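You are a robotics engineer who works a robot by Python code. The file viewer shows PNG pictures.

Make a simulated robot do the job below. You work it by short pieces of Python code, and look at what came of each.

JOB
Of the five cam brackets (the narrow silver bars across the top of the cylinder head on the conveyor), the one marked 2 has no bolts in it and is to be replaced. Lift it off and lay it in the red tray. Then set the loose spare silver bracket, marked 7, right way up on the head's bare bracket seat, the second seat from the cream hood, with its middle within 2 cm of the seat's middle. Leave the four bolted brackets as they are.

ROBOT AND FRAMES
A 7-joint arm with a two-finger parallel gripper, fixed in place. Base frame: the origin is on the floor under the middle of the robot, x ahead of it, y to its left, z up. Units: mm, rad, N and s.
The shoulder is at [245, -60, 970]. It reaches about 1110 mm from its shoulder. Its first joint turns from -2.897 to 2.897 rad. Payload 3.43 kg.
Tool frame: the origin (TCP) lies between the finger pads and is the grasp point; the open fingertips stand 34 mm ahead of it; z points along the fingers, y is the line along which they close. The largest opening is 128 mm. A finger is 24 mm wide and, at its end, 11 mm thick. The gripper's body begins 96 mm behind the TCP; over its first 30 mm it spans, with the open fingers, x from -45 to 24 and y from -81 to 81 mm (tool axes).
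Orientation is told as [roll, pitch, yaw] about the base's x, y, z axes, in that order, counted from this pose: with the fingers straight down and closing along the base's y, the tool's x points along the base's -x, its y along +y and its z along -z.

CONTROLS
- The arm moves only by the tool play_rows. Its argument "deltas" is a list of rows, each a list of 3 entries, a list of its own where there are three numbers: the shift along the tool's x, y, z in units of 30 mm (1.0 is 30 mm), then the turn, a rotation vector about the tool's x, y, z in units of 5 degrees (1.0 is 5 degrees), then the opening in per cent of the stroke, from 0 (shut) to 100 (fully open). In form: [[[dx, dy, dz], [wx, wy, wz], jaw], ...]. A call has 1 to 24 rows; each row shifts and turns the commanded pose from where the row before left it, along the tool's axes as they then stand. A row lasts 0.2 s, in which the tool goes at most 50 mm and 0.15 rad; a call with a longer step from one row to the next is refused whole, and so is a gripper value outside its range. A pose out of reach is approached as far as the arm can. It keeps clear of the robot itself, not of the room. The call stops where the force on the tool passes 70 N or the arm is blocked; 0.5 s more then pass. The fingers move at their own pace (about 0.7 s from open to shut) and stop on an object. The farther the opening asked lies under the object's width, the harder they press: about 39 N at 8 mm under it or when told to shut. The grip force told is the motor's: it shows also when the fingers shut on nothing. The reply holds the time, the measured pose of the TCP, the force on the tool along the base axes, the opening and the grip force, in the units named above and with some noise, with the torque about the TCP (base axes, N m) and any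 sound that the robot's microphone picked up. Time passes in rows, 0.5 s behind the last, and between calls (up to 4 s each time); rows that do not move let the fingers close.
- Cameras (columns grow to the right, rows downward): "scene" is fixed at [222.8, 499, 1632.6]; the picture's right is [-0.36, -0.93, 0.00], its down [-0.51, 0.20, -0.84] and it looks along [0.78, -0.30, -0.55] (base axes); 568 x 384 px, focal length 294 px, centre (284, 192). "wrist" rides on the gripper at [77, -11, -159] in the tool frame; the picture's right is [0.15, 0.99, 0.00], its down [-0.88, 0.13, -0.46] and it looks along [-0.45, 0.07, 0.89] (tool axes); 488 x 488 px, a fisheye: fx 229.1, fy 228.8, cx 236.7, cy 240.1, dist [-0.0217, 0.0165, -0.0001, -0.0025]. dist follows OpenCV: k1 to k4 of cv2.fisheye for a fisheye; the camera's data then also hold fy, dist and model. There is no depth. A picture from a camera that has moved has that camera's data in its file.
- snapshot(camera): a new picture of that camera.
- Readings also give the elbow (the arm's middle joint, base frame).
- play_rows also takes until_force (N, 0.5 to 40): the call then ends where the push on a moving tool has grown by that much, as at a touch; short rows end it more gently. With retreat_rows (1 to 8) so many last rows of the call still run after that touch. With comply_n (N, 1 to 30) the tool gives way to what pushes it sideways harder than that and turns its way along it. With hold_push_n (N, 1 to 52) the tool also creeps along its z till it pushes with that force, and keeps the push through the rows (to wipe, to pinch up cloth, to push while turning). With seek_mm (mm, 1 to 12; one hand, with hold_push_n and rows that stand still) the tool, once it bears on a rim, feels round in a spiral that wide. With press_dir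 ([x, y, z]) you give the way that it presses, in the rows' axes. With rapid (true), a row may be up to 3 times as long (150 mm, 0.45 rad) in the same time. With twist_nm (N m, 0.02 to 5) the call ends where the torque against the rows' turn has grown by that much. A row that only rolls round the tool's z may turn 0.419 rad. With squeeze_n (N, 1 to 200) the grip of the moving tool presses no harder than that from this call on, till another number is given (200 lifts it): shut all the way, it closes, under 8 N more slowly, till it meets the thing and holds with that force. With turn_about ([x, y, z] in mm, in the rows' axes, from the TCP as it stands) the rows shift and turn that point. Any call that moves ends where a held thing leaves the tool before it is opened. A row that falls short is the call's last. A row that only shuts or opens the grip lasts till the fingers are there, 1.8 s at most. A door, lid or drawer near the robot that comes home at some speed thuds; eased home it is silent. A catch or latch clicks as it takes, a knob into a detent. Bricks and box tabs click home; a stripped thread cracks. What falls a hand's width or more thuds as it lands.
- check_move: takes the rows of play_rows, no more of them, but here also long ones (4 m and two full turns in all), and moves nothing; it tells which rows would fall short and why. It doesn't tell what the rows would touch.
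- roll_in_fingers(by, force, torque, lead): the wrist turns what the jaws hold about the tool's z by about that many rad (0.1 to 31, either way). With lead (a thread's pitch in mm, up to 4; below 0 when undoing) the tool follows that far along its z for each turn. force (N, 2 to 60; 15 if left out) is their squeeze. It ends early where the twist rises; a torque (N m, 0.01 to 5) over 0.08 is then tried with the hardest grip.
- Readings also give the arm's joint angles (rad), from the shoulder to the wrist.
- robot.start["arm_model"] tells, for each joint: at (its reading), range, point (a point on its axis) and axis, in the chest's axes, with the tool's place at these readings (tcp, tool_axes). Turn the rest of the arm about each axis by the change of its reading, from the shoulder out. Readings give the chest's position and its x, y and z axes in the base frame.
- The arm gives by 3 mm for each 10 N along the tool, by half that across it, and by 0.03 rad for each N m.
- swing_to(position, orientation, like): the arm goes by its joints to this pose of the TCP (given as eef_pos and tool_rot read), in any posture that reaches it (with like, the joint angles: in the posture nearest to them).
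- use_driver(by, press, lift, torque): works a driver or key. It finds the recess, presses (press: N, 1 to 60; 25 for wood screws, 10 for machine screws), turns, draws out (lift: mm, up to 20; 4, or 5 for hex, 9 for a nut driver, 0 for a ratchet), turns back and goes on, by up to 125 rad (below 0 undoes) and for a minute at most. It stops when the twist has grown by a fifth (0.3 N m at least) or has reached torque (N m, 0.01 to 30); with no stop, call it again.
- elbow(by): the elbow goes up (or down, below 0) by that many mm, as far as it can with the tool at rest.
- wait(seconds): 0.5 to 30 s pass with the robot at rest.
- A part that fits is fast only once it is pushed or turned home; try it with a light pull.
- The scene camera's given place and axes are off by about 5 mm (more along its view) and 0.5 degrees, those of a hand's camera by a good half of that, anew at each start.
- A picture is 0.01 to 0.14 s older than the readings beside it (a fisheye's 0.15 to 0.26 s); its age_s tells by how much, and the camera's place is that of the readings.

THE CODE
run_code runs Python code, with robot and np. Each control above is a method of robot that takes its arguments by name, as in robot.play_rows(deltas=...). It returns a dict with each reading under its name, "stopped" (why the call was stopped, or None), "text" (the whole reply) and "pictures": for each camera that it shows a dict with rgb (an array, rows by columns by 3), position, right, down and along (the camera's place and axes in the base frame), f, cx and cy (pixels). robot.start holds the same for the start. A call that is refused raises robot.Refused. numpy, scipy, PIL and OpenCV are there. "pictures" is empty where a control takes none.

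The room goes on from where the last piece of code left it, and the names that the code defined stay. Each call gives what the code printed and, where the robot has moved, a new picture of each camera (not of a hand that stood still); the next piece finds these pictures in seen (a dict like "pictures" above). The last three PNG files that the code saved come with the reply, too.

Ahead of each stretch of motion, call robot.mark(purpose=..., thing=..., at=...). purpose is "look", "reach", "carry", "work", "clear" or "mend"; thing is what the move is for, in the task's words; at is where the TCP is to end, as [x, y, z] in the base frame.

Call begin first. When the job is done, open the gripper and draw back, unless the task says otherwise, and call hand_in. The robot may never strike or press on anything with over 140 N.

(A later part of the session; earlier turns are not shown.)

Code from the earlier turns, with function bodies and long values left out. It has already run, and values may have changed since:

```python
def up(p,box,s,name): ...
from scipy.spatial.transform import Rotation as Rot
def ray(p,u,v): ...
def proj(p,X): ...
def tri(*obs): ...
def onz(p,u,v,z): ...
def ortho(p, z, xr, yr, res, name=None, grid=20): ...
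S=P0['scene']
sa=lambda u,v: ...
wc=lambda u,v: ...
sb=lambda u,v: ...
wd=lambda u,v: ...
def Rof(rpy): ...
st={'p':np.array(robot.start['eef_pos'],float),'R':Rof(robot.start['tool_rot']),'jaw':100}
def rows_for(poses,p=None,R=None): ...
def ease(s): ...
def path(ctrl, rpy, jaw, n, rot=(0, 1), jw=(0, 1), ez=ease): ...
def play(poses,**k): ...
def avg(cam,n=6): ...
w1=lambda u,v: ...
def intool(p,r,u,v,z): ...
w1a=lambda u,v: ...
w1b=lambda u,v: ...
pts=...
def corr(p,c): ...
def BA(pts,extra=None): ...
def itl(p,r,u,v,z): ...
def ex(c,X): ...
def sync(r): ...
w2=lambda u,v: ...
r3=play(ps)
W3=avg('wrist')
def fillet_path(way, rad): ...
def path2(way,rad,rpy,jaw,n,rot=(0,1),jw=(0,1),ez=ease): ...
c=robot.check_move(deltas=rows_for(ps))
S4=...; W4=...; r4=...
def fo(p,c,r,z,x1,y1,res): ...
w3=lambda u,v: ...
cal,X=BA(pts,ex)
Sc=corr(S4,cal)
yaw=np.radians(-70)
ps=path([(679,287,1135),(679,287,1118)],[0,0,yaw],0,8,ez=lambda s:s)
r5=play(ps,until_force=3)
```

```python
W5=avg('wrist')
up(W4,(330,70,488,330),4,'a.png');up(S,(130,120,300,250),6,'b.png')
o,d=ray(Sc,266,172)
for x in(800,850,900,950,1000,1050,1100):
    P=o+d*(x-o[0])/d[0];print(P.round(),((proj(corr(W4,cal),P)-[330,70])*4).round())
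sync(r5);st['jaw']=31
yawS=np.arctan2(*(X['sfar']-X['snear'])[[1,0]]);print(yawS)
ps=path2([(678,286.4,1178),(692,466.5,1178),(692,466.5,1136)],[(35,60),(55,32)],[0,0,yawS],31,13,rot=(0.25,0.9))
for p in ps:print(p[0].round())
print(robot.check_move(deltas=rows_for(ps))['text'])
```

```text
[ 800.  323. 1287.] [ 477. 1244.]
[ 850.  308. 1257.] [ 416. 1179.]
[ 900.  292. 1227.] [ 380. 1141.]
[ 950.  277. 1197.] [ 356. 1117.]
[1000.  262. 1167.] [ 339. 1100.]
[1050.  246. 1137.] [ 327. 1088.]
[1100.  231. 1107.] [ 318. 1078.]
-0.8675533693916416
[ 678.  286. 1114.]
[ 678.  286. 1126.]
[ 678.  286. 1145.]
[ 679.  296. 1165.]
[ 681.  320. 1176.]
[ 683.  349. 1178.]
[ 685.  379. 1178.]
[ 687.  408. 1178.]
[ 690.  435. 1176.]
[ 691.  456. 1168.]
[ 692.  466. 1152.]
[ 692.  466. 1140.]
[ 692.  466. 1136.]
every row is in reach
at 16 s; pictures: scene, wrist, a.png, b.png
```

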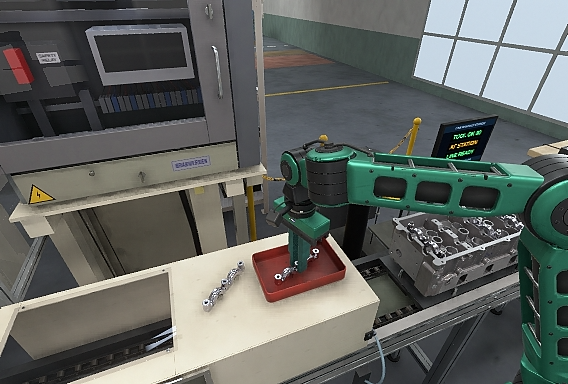

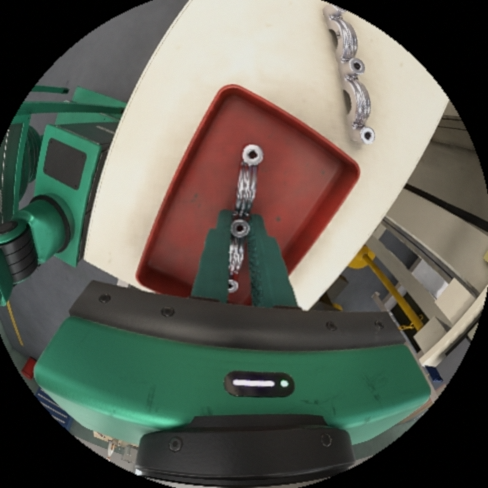

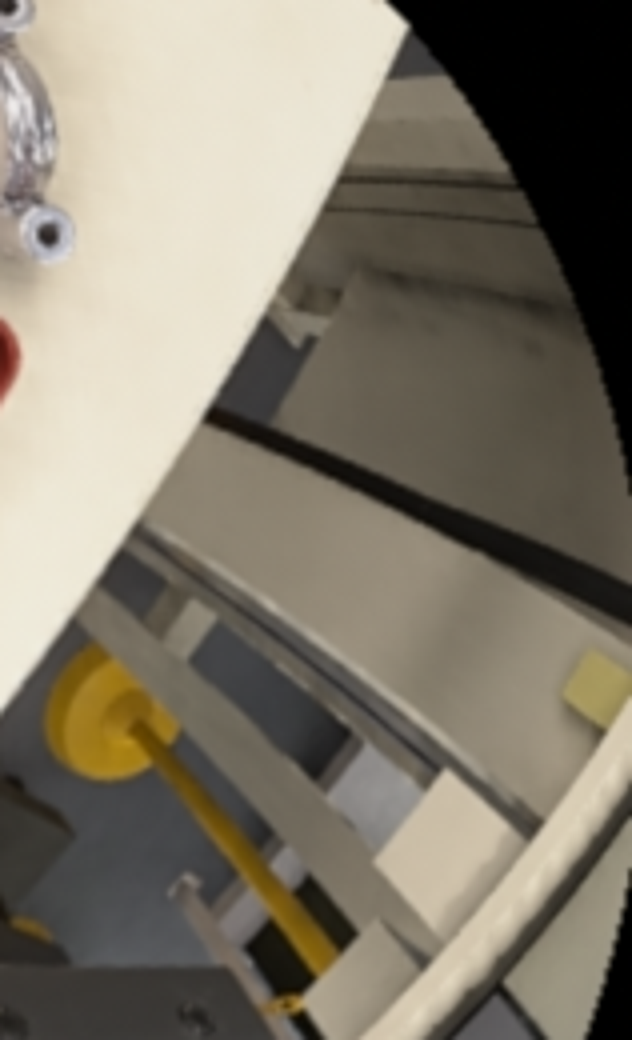

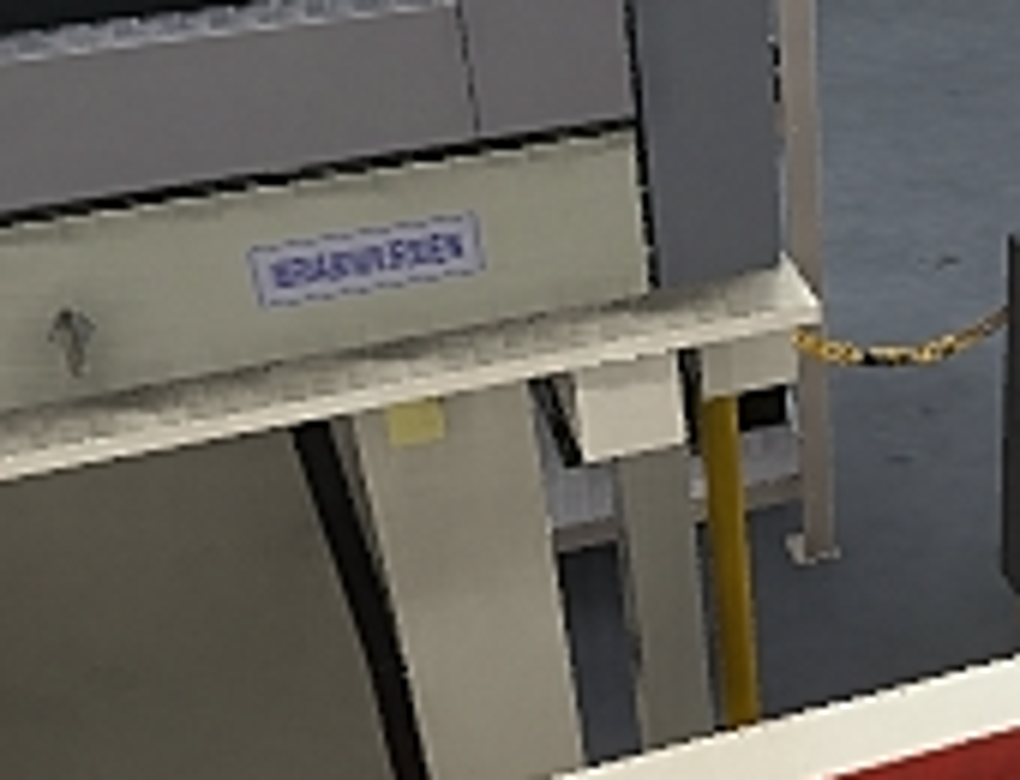

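```python
print(tri((Sc,130+585/6,120+460/6),(corr(W4,cal),330+445/4,70+770/4)))
robot.mark(purpose="clear",thing="cam bracket marked 2",at=[678,286.4,1109.7])
sync(r5)
r=play([(st['p'],st['R'],31)])
robot.mark(purpose="reach",thing="spare bracket marked 7",at=[692,466.5,1136])
r6=play(ps)
W6=avg('wrist');S6=avg('scene')
up(W6,(150,115,330,305),6,'a.png');up(S6,(190,215,360,325),6,'b.png')
ortho(corr(W6,cal),X['smid'][2],(620,770),(380,540),0.15,'c.png',20);
```

```text
(array([1063.7,  382.8, 1060.6]), [0.6, 0.6])
t: 17.1
eef_pos: [677.9, 286.8, 1109.5]
tool_rot: [0.005, -0.001, -1.218]
wrist_force: [0.4, -0.1, 0.9]
mean force: [-0.1, 0.07, 0.39]
moment: [0.03, -0.04, 0.0]
width: 39.5
grasp_force: 0.1
joint angles: [-0.36, 0.272, 0.583, 1.506, 0.757, 1.332, 1.398]
elbow: [382.4, 14.1, 1400.9]
joints allow a turn about the tool's z of: [2.094, -5.76]
chest position: [258.4, -0.6, 966.2]
chest axes: [[0.9999, -0.0001, -0.0137], [0.0001, 1.0, 0.0], [0.0137, 0.0, 0.9999]]
t: 20.1
eef_pos: [693.5, 467.4, 1135.4]
tool_rot: [-0.005, 0.003, -0.87]
wrist_force: [0.1, -0.2, 0.6]
moment: [-0.04, 0.02, -0.01]
width: 39.5
grasp_force: 0.0
joint angles: [-1.0, 0.611, -0.101, 0.88, 0.559, 1.665, 1.23]
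elbow: [410.3, 185.9, 1320.5]
joints allow a turn about the tool's z of: [2.443, -5.76]
chest position: [258.4, -0.6, 966.1]
chest axes: [[0.9999, -0.0001, -0.0138], [0.0001, 1.0, -0.0001], [0.0138, 0.0001, 0.9999]]
at 20 s; pictures: scene, wrist, a.png, b.png, c.png
```

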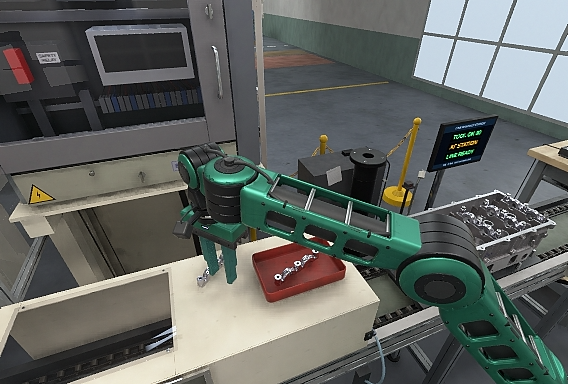

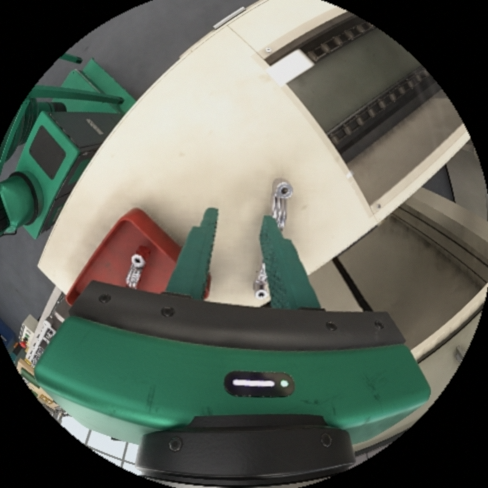

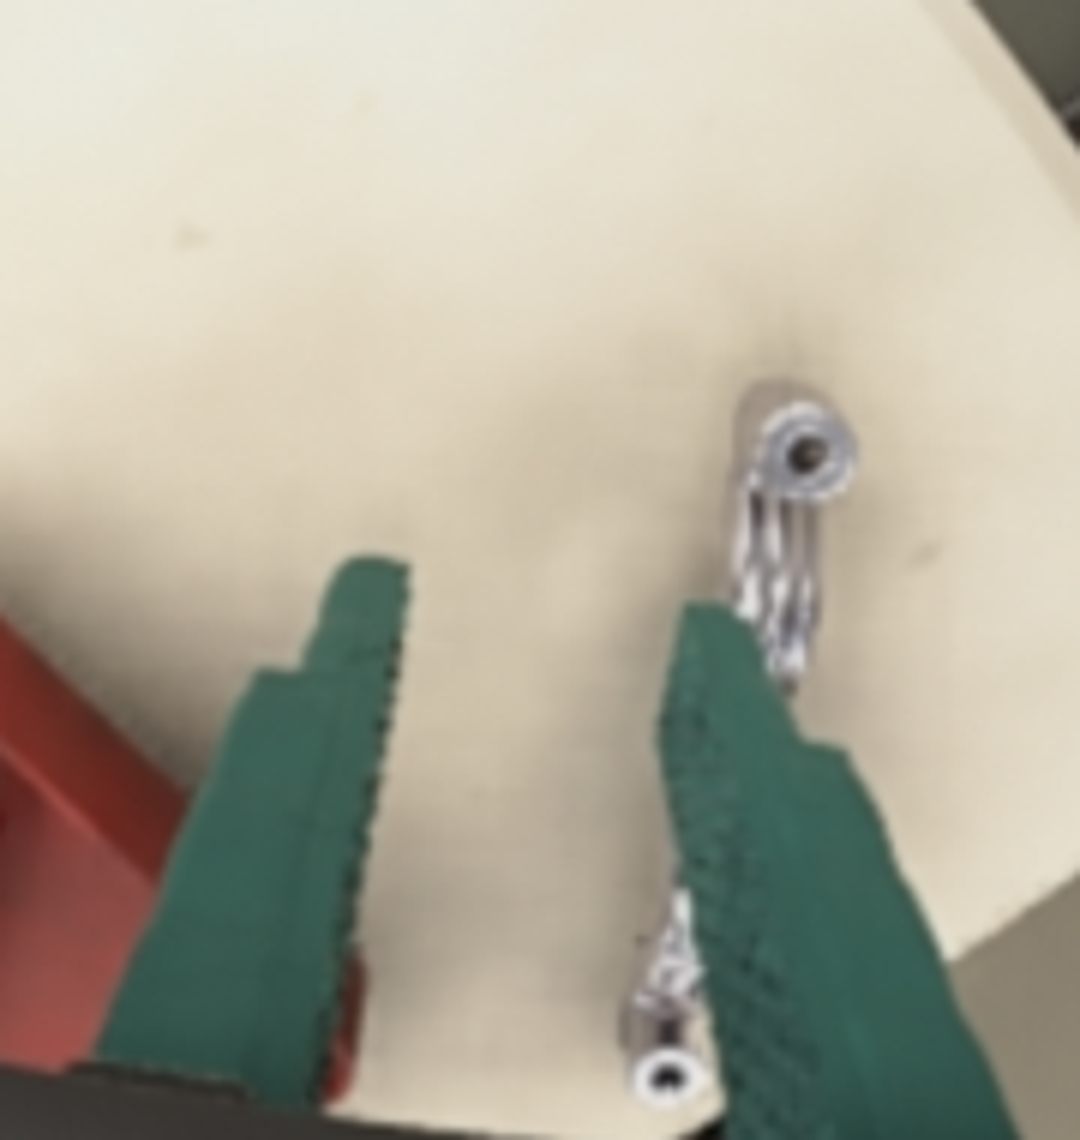

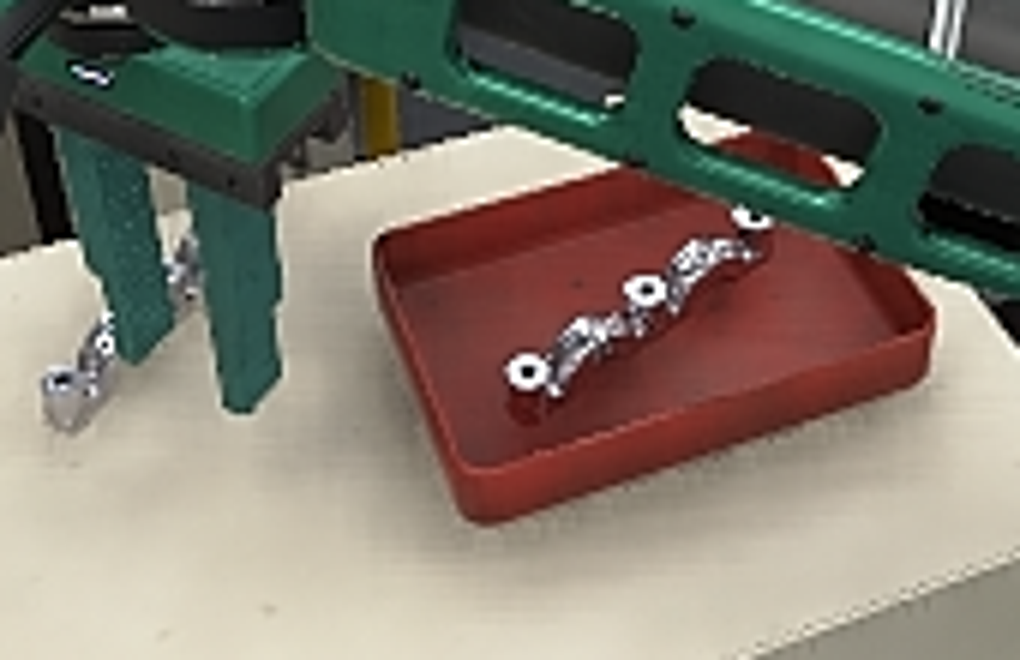

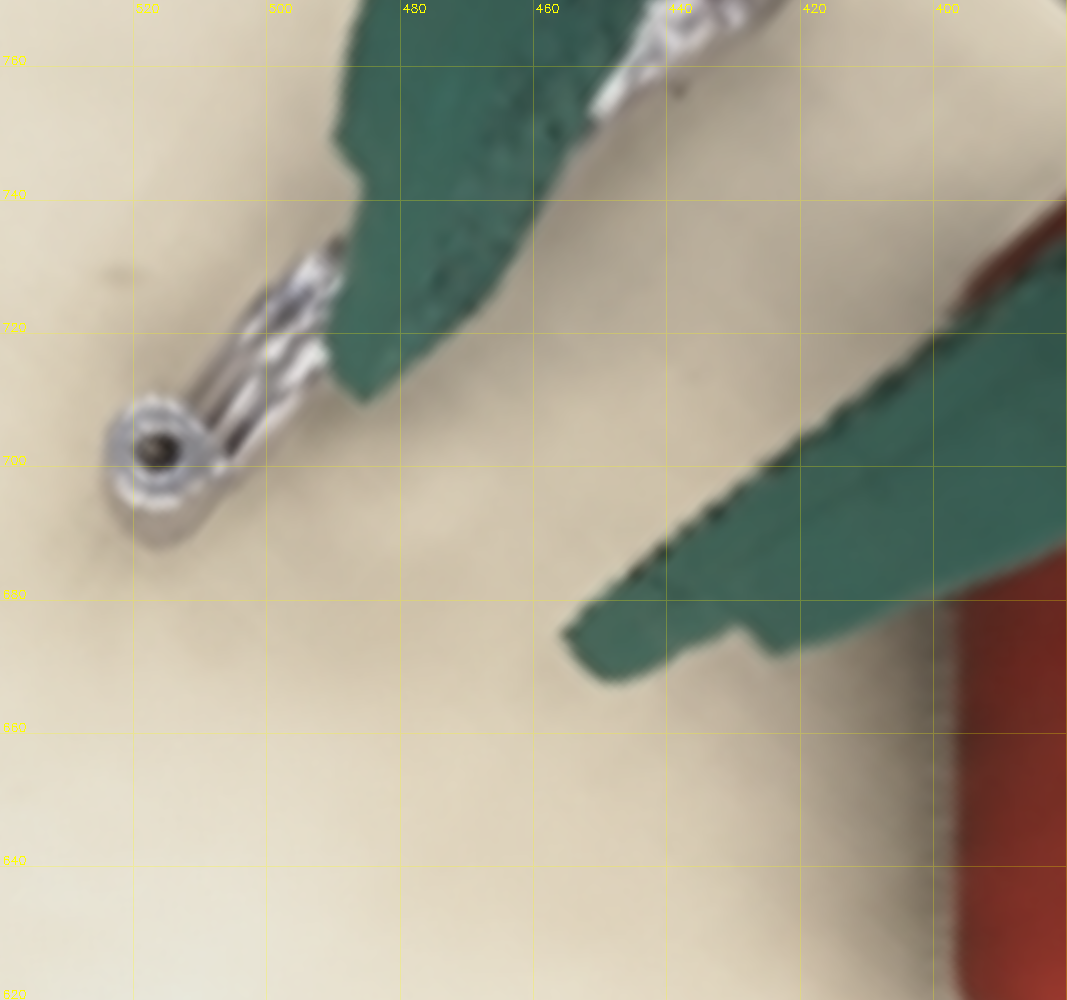

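```python
W6c=corr(W6,cal);S6c=corr(S6,cal)
print(tri((W6c,150+807/6,115+453/6),(S6c,190+63/6,215+381/6)))
a=onz(W6c,150+807/6,115+453/6,1085);b=onz(W6c,150+667/6,115+1077/6,1085)
print(a,b,(a+b)/2,np.linalg.norm(a-b),np.degrees(np.arctan2(*(b-a)[[1,0]])))
ortho(W6c,1085,(640,840),(370,560),0.2,'c.png',20);
up(S6,(185,235,255,300),14,'b.png');up(S6,(380,170,568,310),6,'a.png')
```

```text
(array([ 691.3,  516.2, 1117.5]), [0.6, 0.6])
[ 701.9  516.5 1085. ] [ 786.3  421.3 1085. ] [ 744.1  468.9 1085. ] 127.22578355034798 -48.44125928870872
at 20 s; pictures: c.png, b.png, a.png
```

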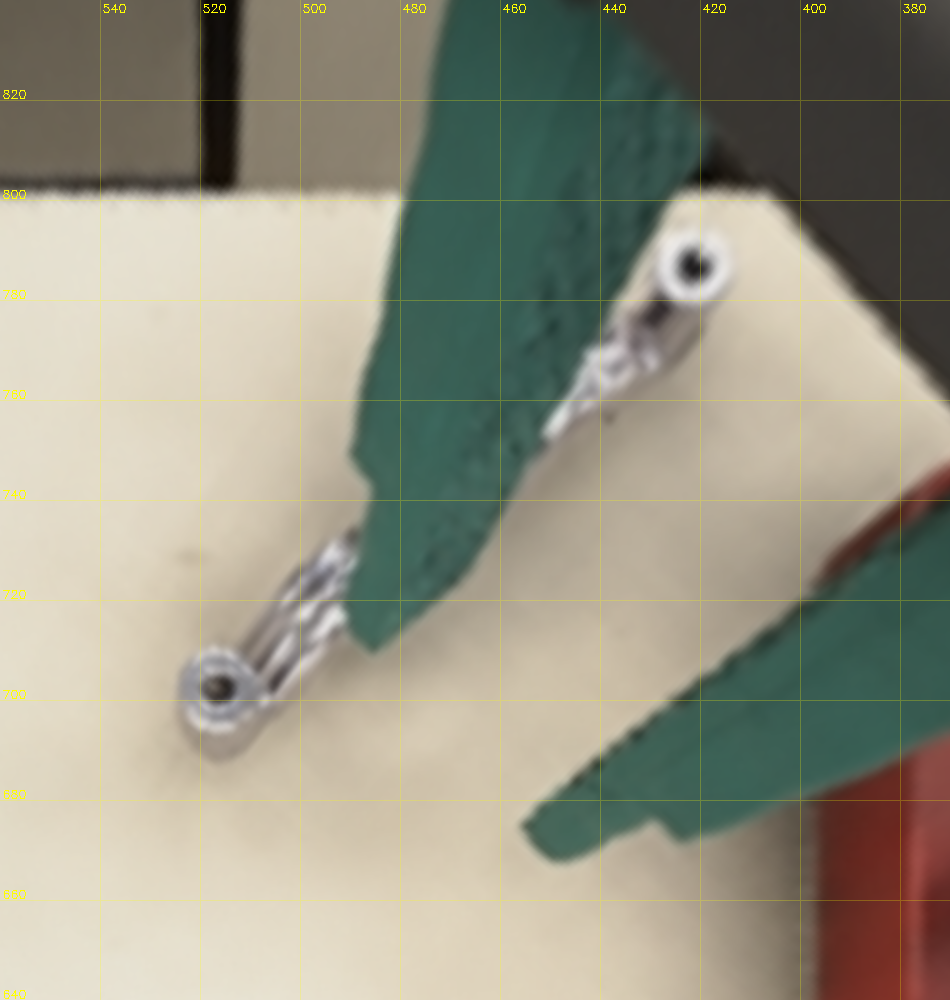

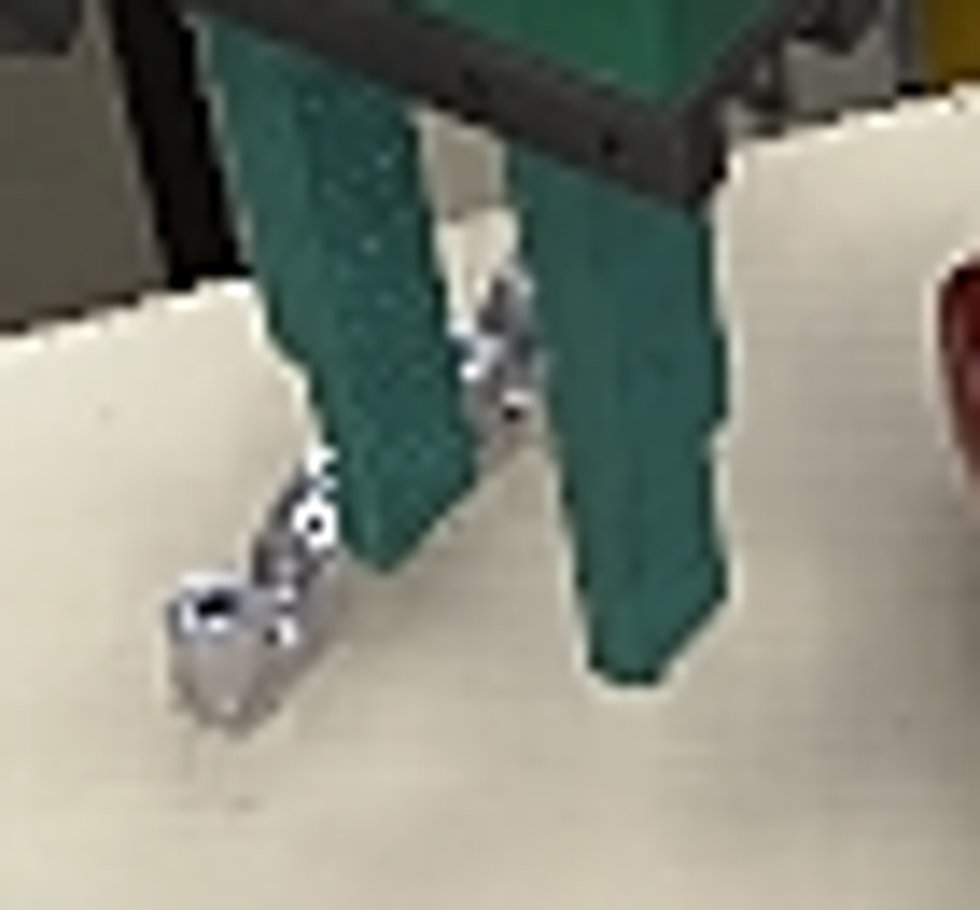

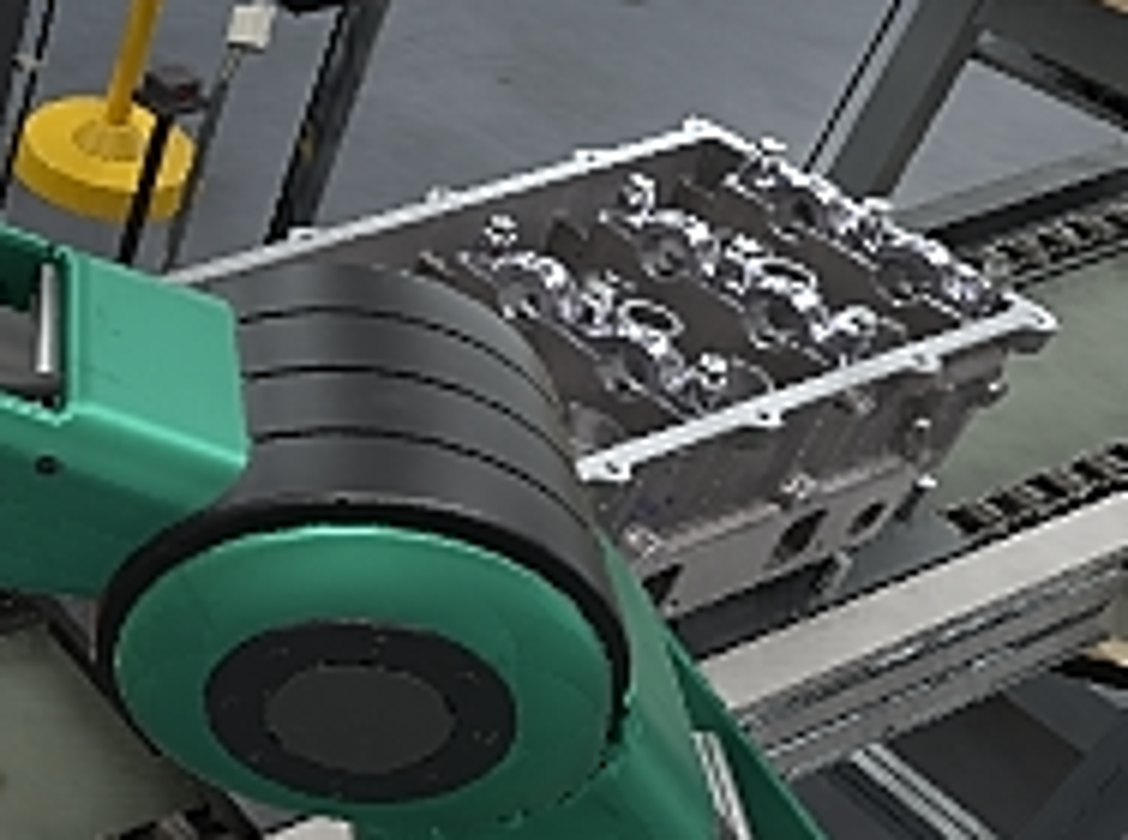

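```python
print(onz(S6c,190+63/6,215+381/6,1085),W6['age_s'],S6['age_s'])
W7=avg('wrist');S7=avg('scene');print(W7['age_s'],S7['age_s'])
ortho(corr(W7,cal),1085,(640,840),(370,560),0.2,'c.png',20);
ortho(corr(S7,cal),1085,(640,840),(370,560),0.2,'a.png',20);
up(S7,(185,235,255,300),14,'b.png')
```

```text
[ 720.9  516.6 1085. ] 0.21 0.016
0.21 0.016
at 20 s; pictures: c.png, a.png, b.png
```

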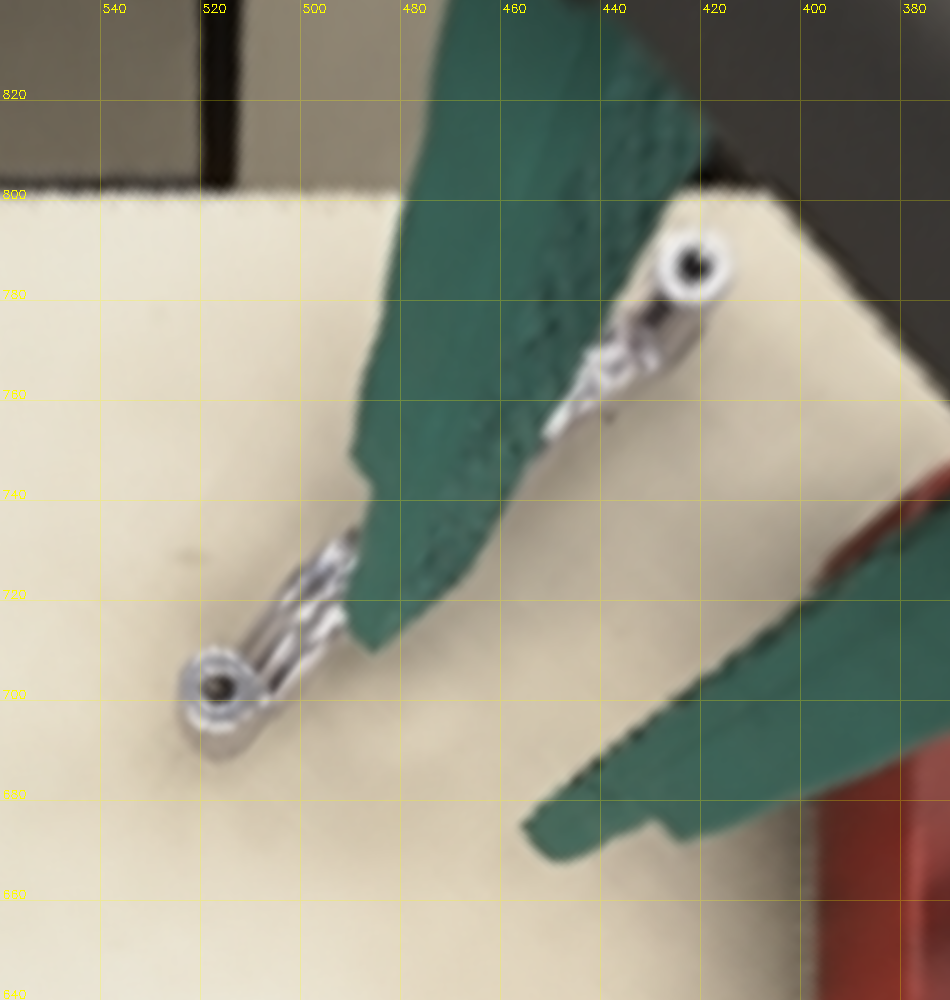

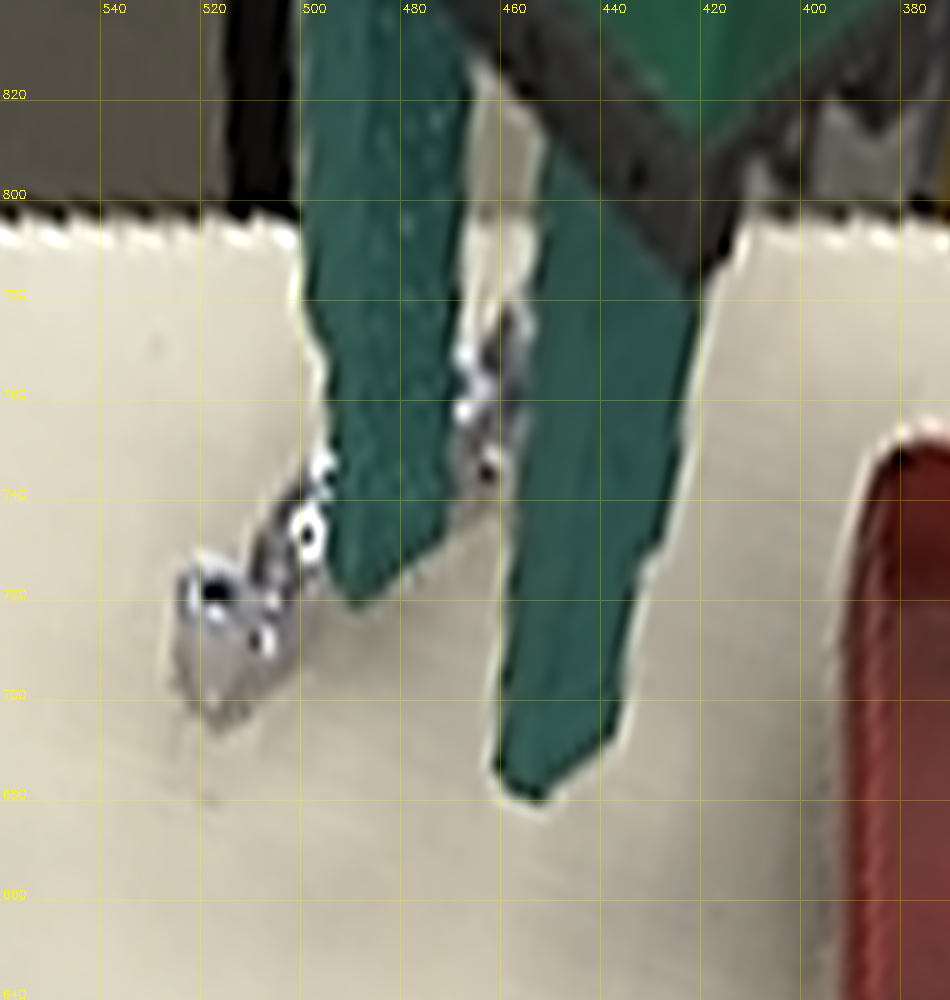

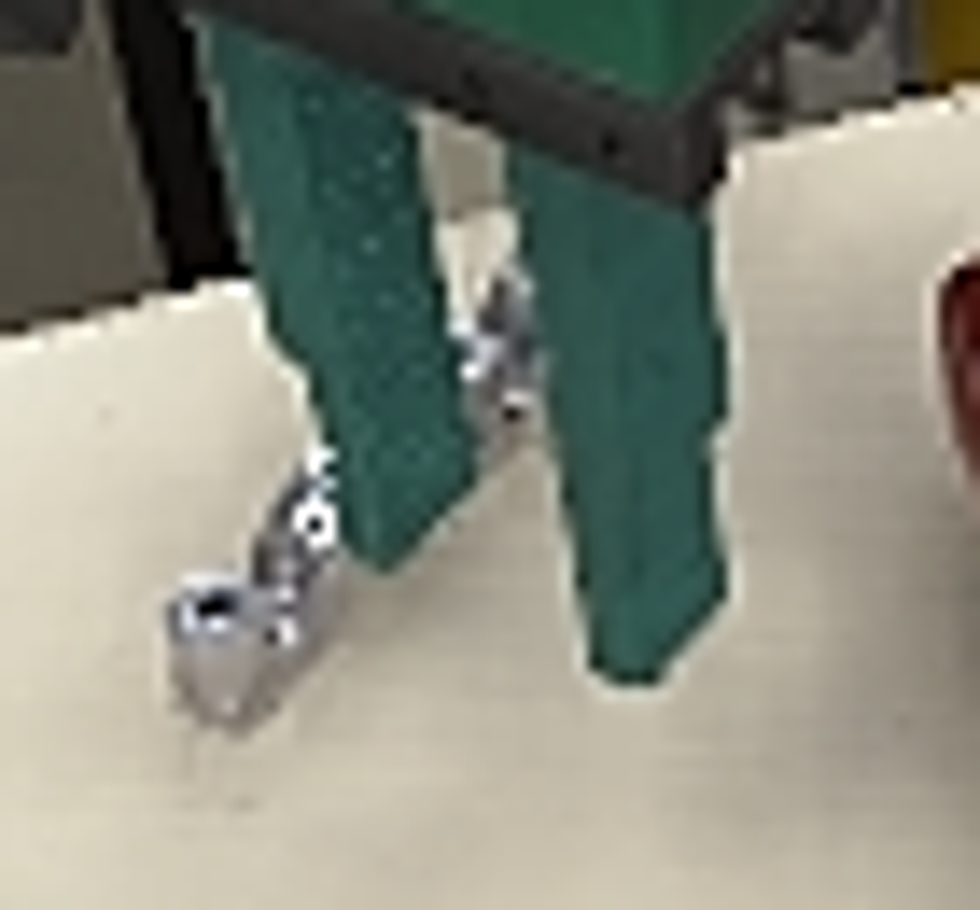

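```python
r7=robot.wait(seconds=1.0);print(r7['text'])
W7=avg('wrist',1);S7=avg('scene',1);print(W7['age_s'],S7['age_s'])
ortho(corr(W7,cal),1085,(640,840),(370,560),0.2,'c.png',20);
ortho(corr(S7,cal),1085,(640,840),(370,560),0.2,'a.png',20);
up(W7,(190,150,350,320),6,'b.png')
```

```text
t: 21.3
eef_pos: [693.3, 467.4, 1135.6]
tool_rot: [-0.005, 0.003, -0.87]
wrist_force: [0.1, 0.1, -0.6]
mean force: [-0.12, 0.23, -0.02]
moment: [-0.01, 0.01, -0.02]
width: 39.5
grasp_force: 0.0
joint angles: [-1.0, 0.611, -0.101, 0.88, 0.559, 1.665, 1.23]
elbow: [410.3, 185.9, 1320.5]
chest position: [258.4, -0.6, 966.1]
chest axes: [[0.9999, -0.0001, -0.0137], [0.0001, 1.0, 0.0], [0.0137, 0.0, 0.9999]]
0.209 0.048
at 21 s; pictures: scene, wrist, c.png, a.png, b.png
```

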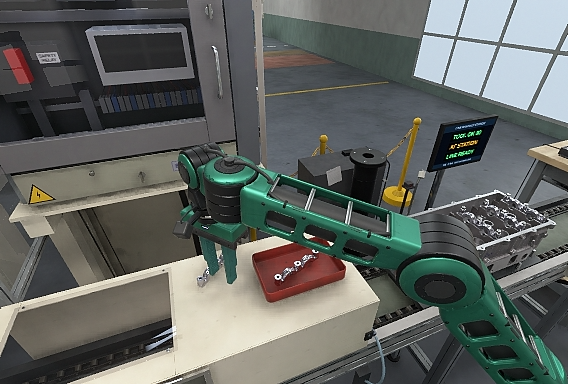

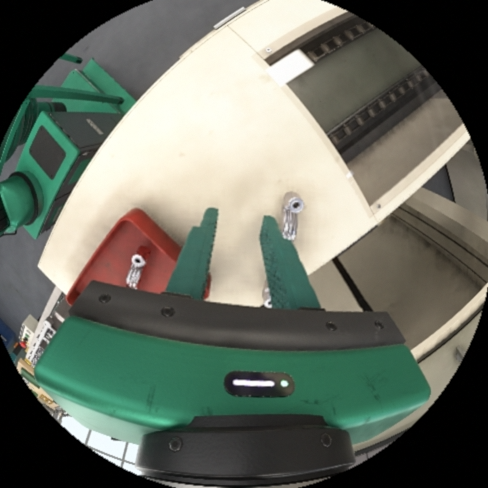

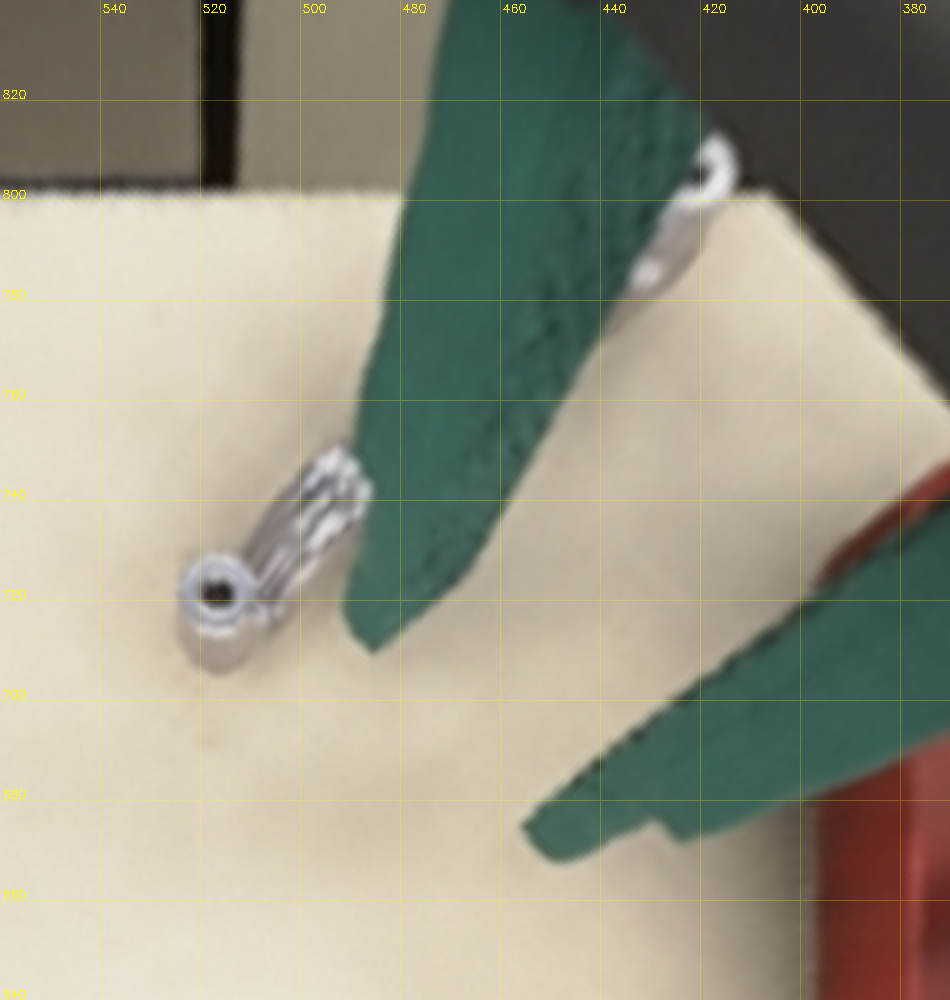

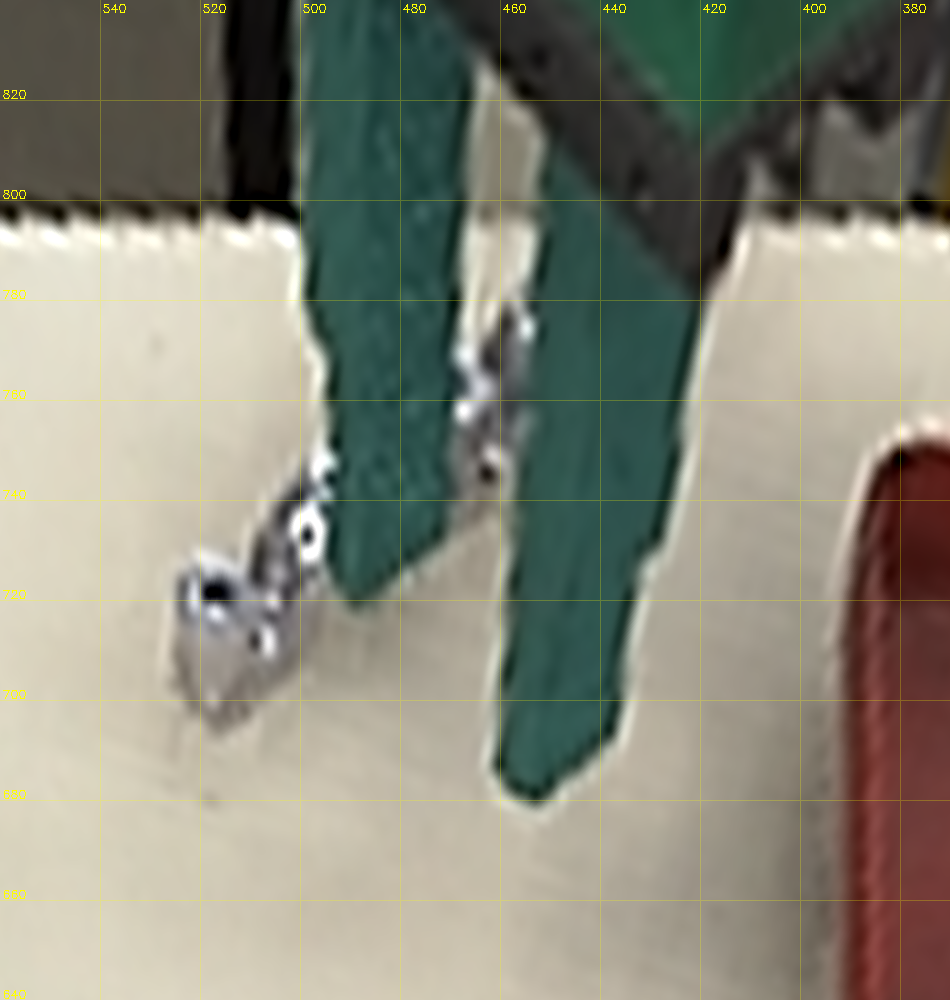

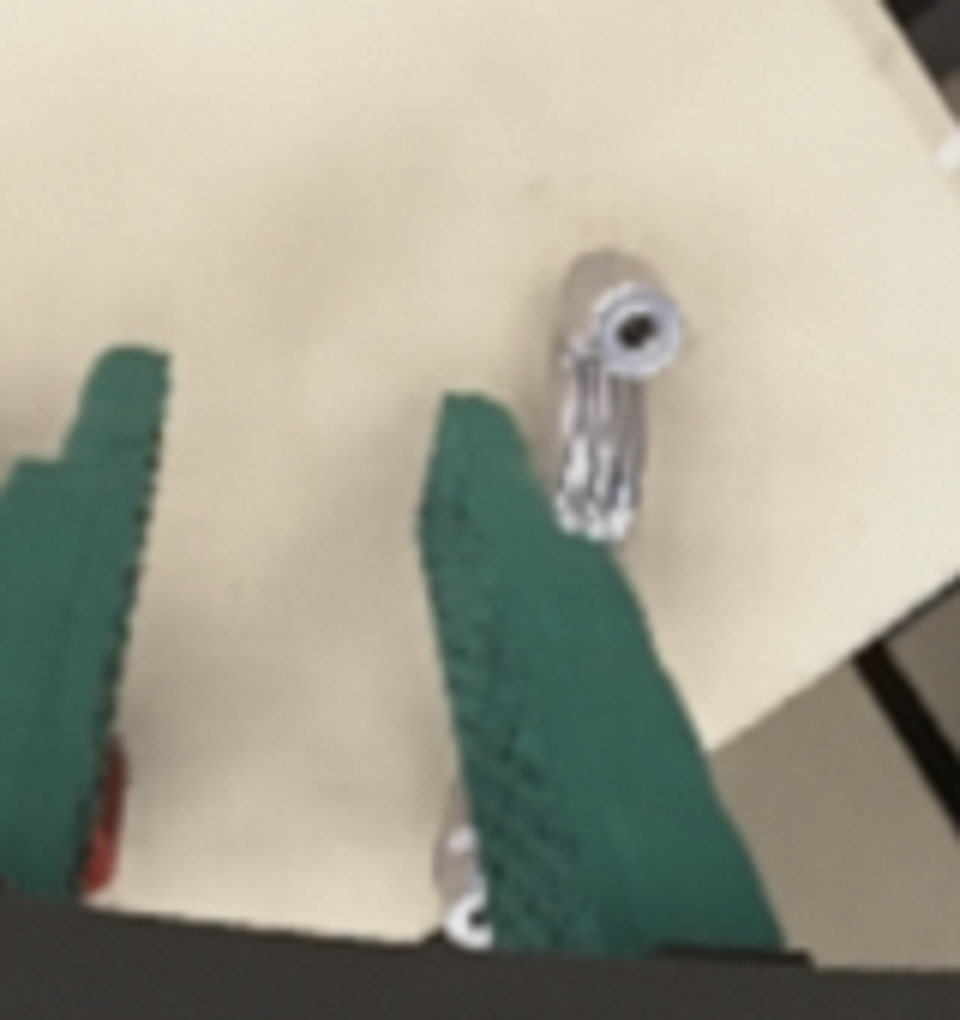

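```python
sync(r7);yawS=np.radians(-48.4)
ps=path([(760,469,1142),(763.5,468.9,1131)],[0,0,yawS],31,6)
c=robot.check_move(deltas=rows_for(ps));print(c['text'])
if 'every row is in reach' in c['text']:
    robot.mark(purpose="reach",thing="spare bracket marked 7",at=[763.5,468.9,1131])
    r8=play(ps)
    W8=avg('wrist',1);S8=avg('scene',1)
    up(W8,(150,115,330,305),6,'a.png');up(S8,(170,215,340,325),6,'b.png')
    ortho(corr(W8,cal),1085,(680,840),(385,545),0.16,'c.png',20);
```

```text
every row is in reach
t: 23.0
eef_pos: [761.9, 469.9, 1130.3]
tool_rot: [0.002, 0.001, -0.843]
wrist_force: [-0.1, 0.4, -0.6]
moment: [0.0, -0.01, 0.01]
width: 39.5
grasp_force: 0.1
joint angles: [-0.909, 0.777, -0.14, 0.592, 0.426, 1.787, 1.234]
elbow: [463.2, 213.4, 1267.1]
joints allow a turn about the tool's z of: [2.094, -1.745]
chest position: [258.5, -0.5, 966.1]
chest axes: [[0.9999, 0.0, -0.0138], [0.0, 1.0, -0.0001], [0.0138, 0.0001, 0.9999]]
at 23 s; pictures: scene, wrist, a.png, b.png, c.png
```

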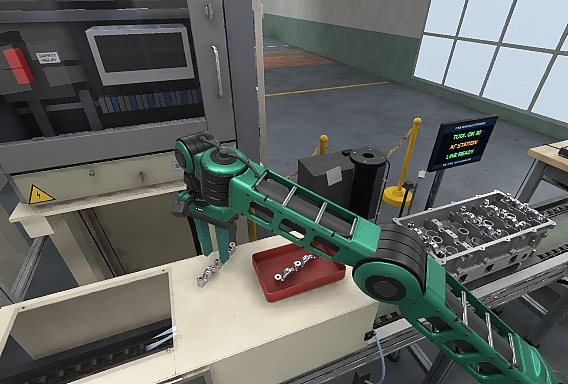

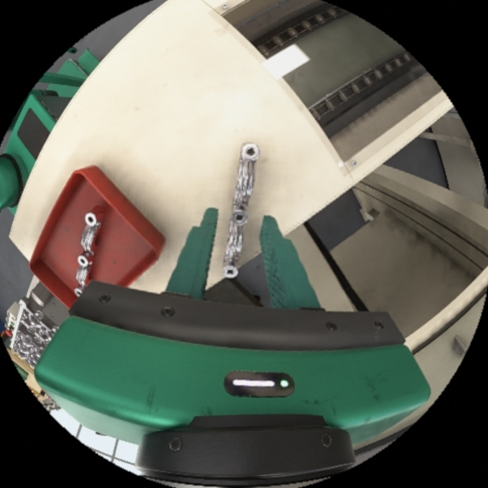

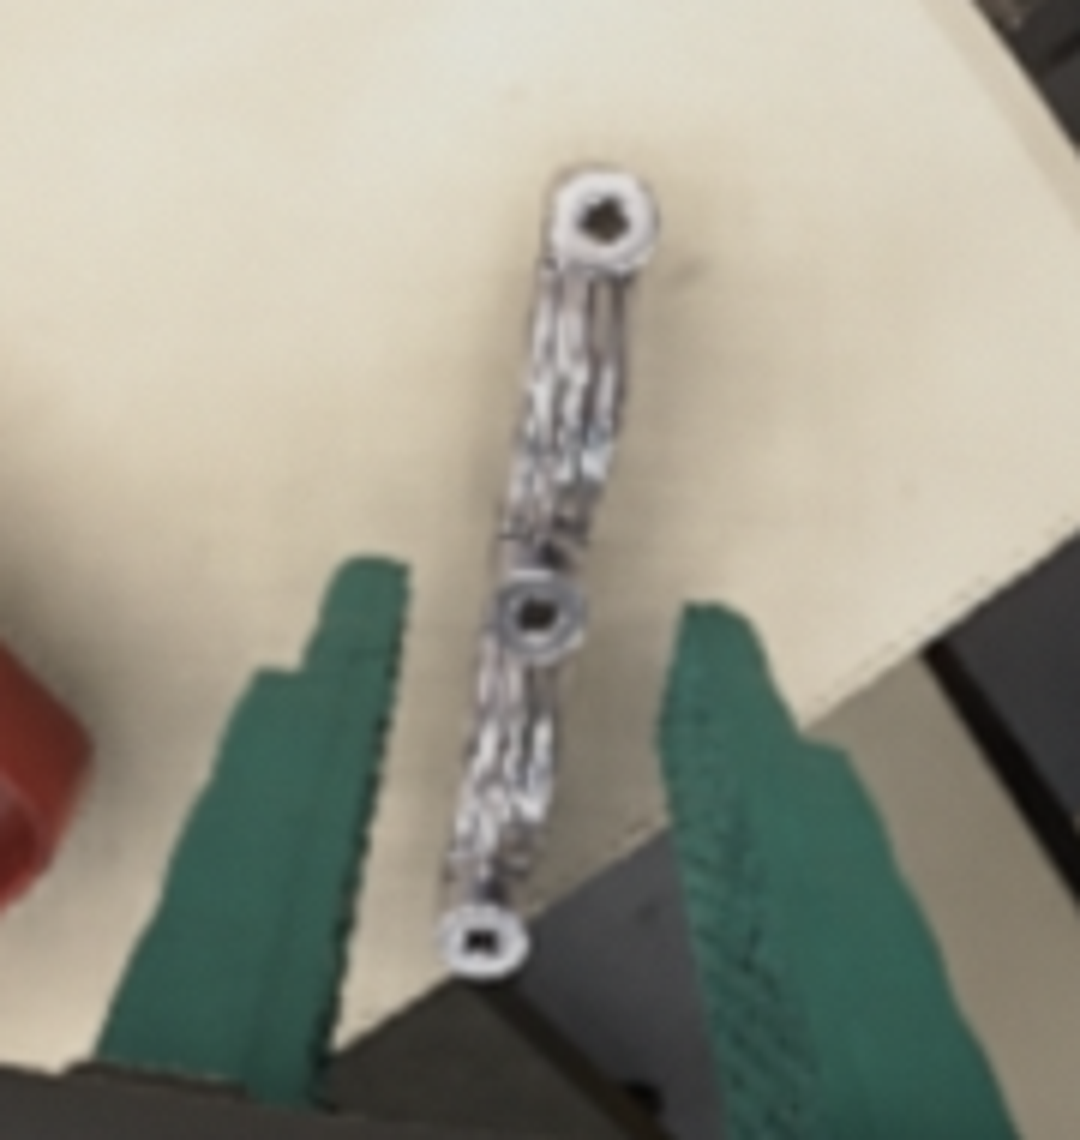

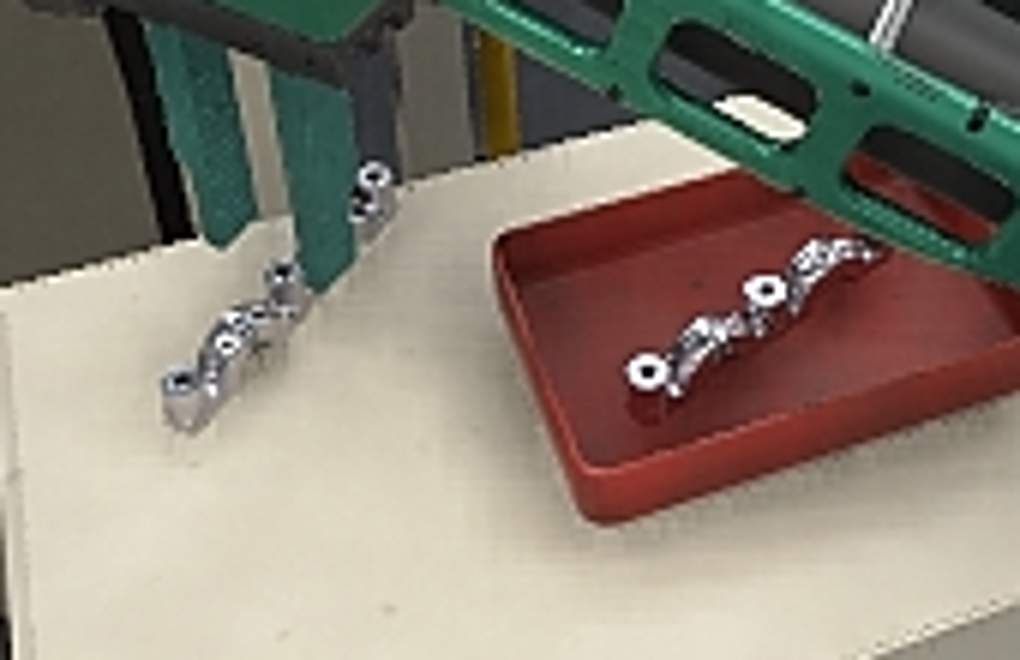

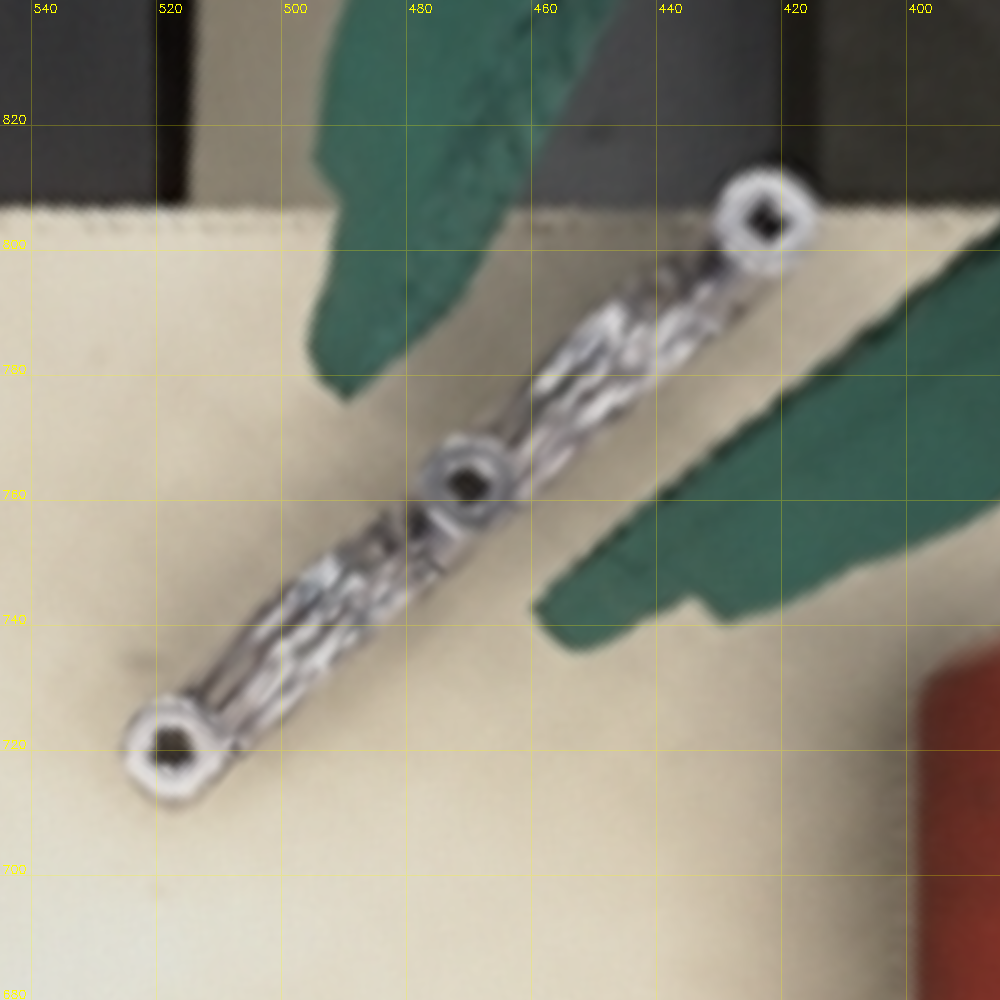

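```python
sync(r8)
robot.mark(purpose="reach",thing="spare bracket marked 7",at=[762.3,469.3,1106])
ps=path([(762.3,469.3,1106)],[0,0,yawS],31,4)
ps+=[(ps[-1][0],ps[-1][1],0)]
r9=play(ps)
W9=avg('wrist',1);S9=avg('scene',1)
up(W9,(150,115,330,305),6,'a.png');up(S9,(380,170,568,310),6,'b.png')
```

```text
t: 25.7
eef_pos: [761.2, 466.6, 1106.2]
tool_rot: [-0.005, -0.004, -0.843]
wrist_force: [0.5, -0.6, 1.1]
moment: [-0.05, 0.02, 0.04]
width: 15.6
grasp_force: 39.5
joint angles: [-0.908, 0.75, -0.106, 0.702, 0.471, 1.705, 1.204]
elbow: [458.6, 206.7, 1276.7]
joints allow a turn about the tool's z of: [2.269, -5.585]
chest position: [258.4, -0.6, 966.2]
chest axes: [[0.9999, 0.0, -0.0137], [0.0, 1.0, 0.0], [0.0137, 0.0, 0.9999]]
at 26 s; pictures: scene, wrist, a.png, b.png
```

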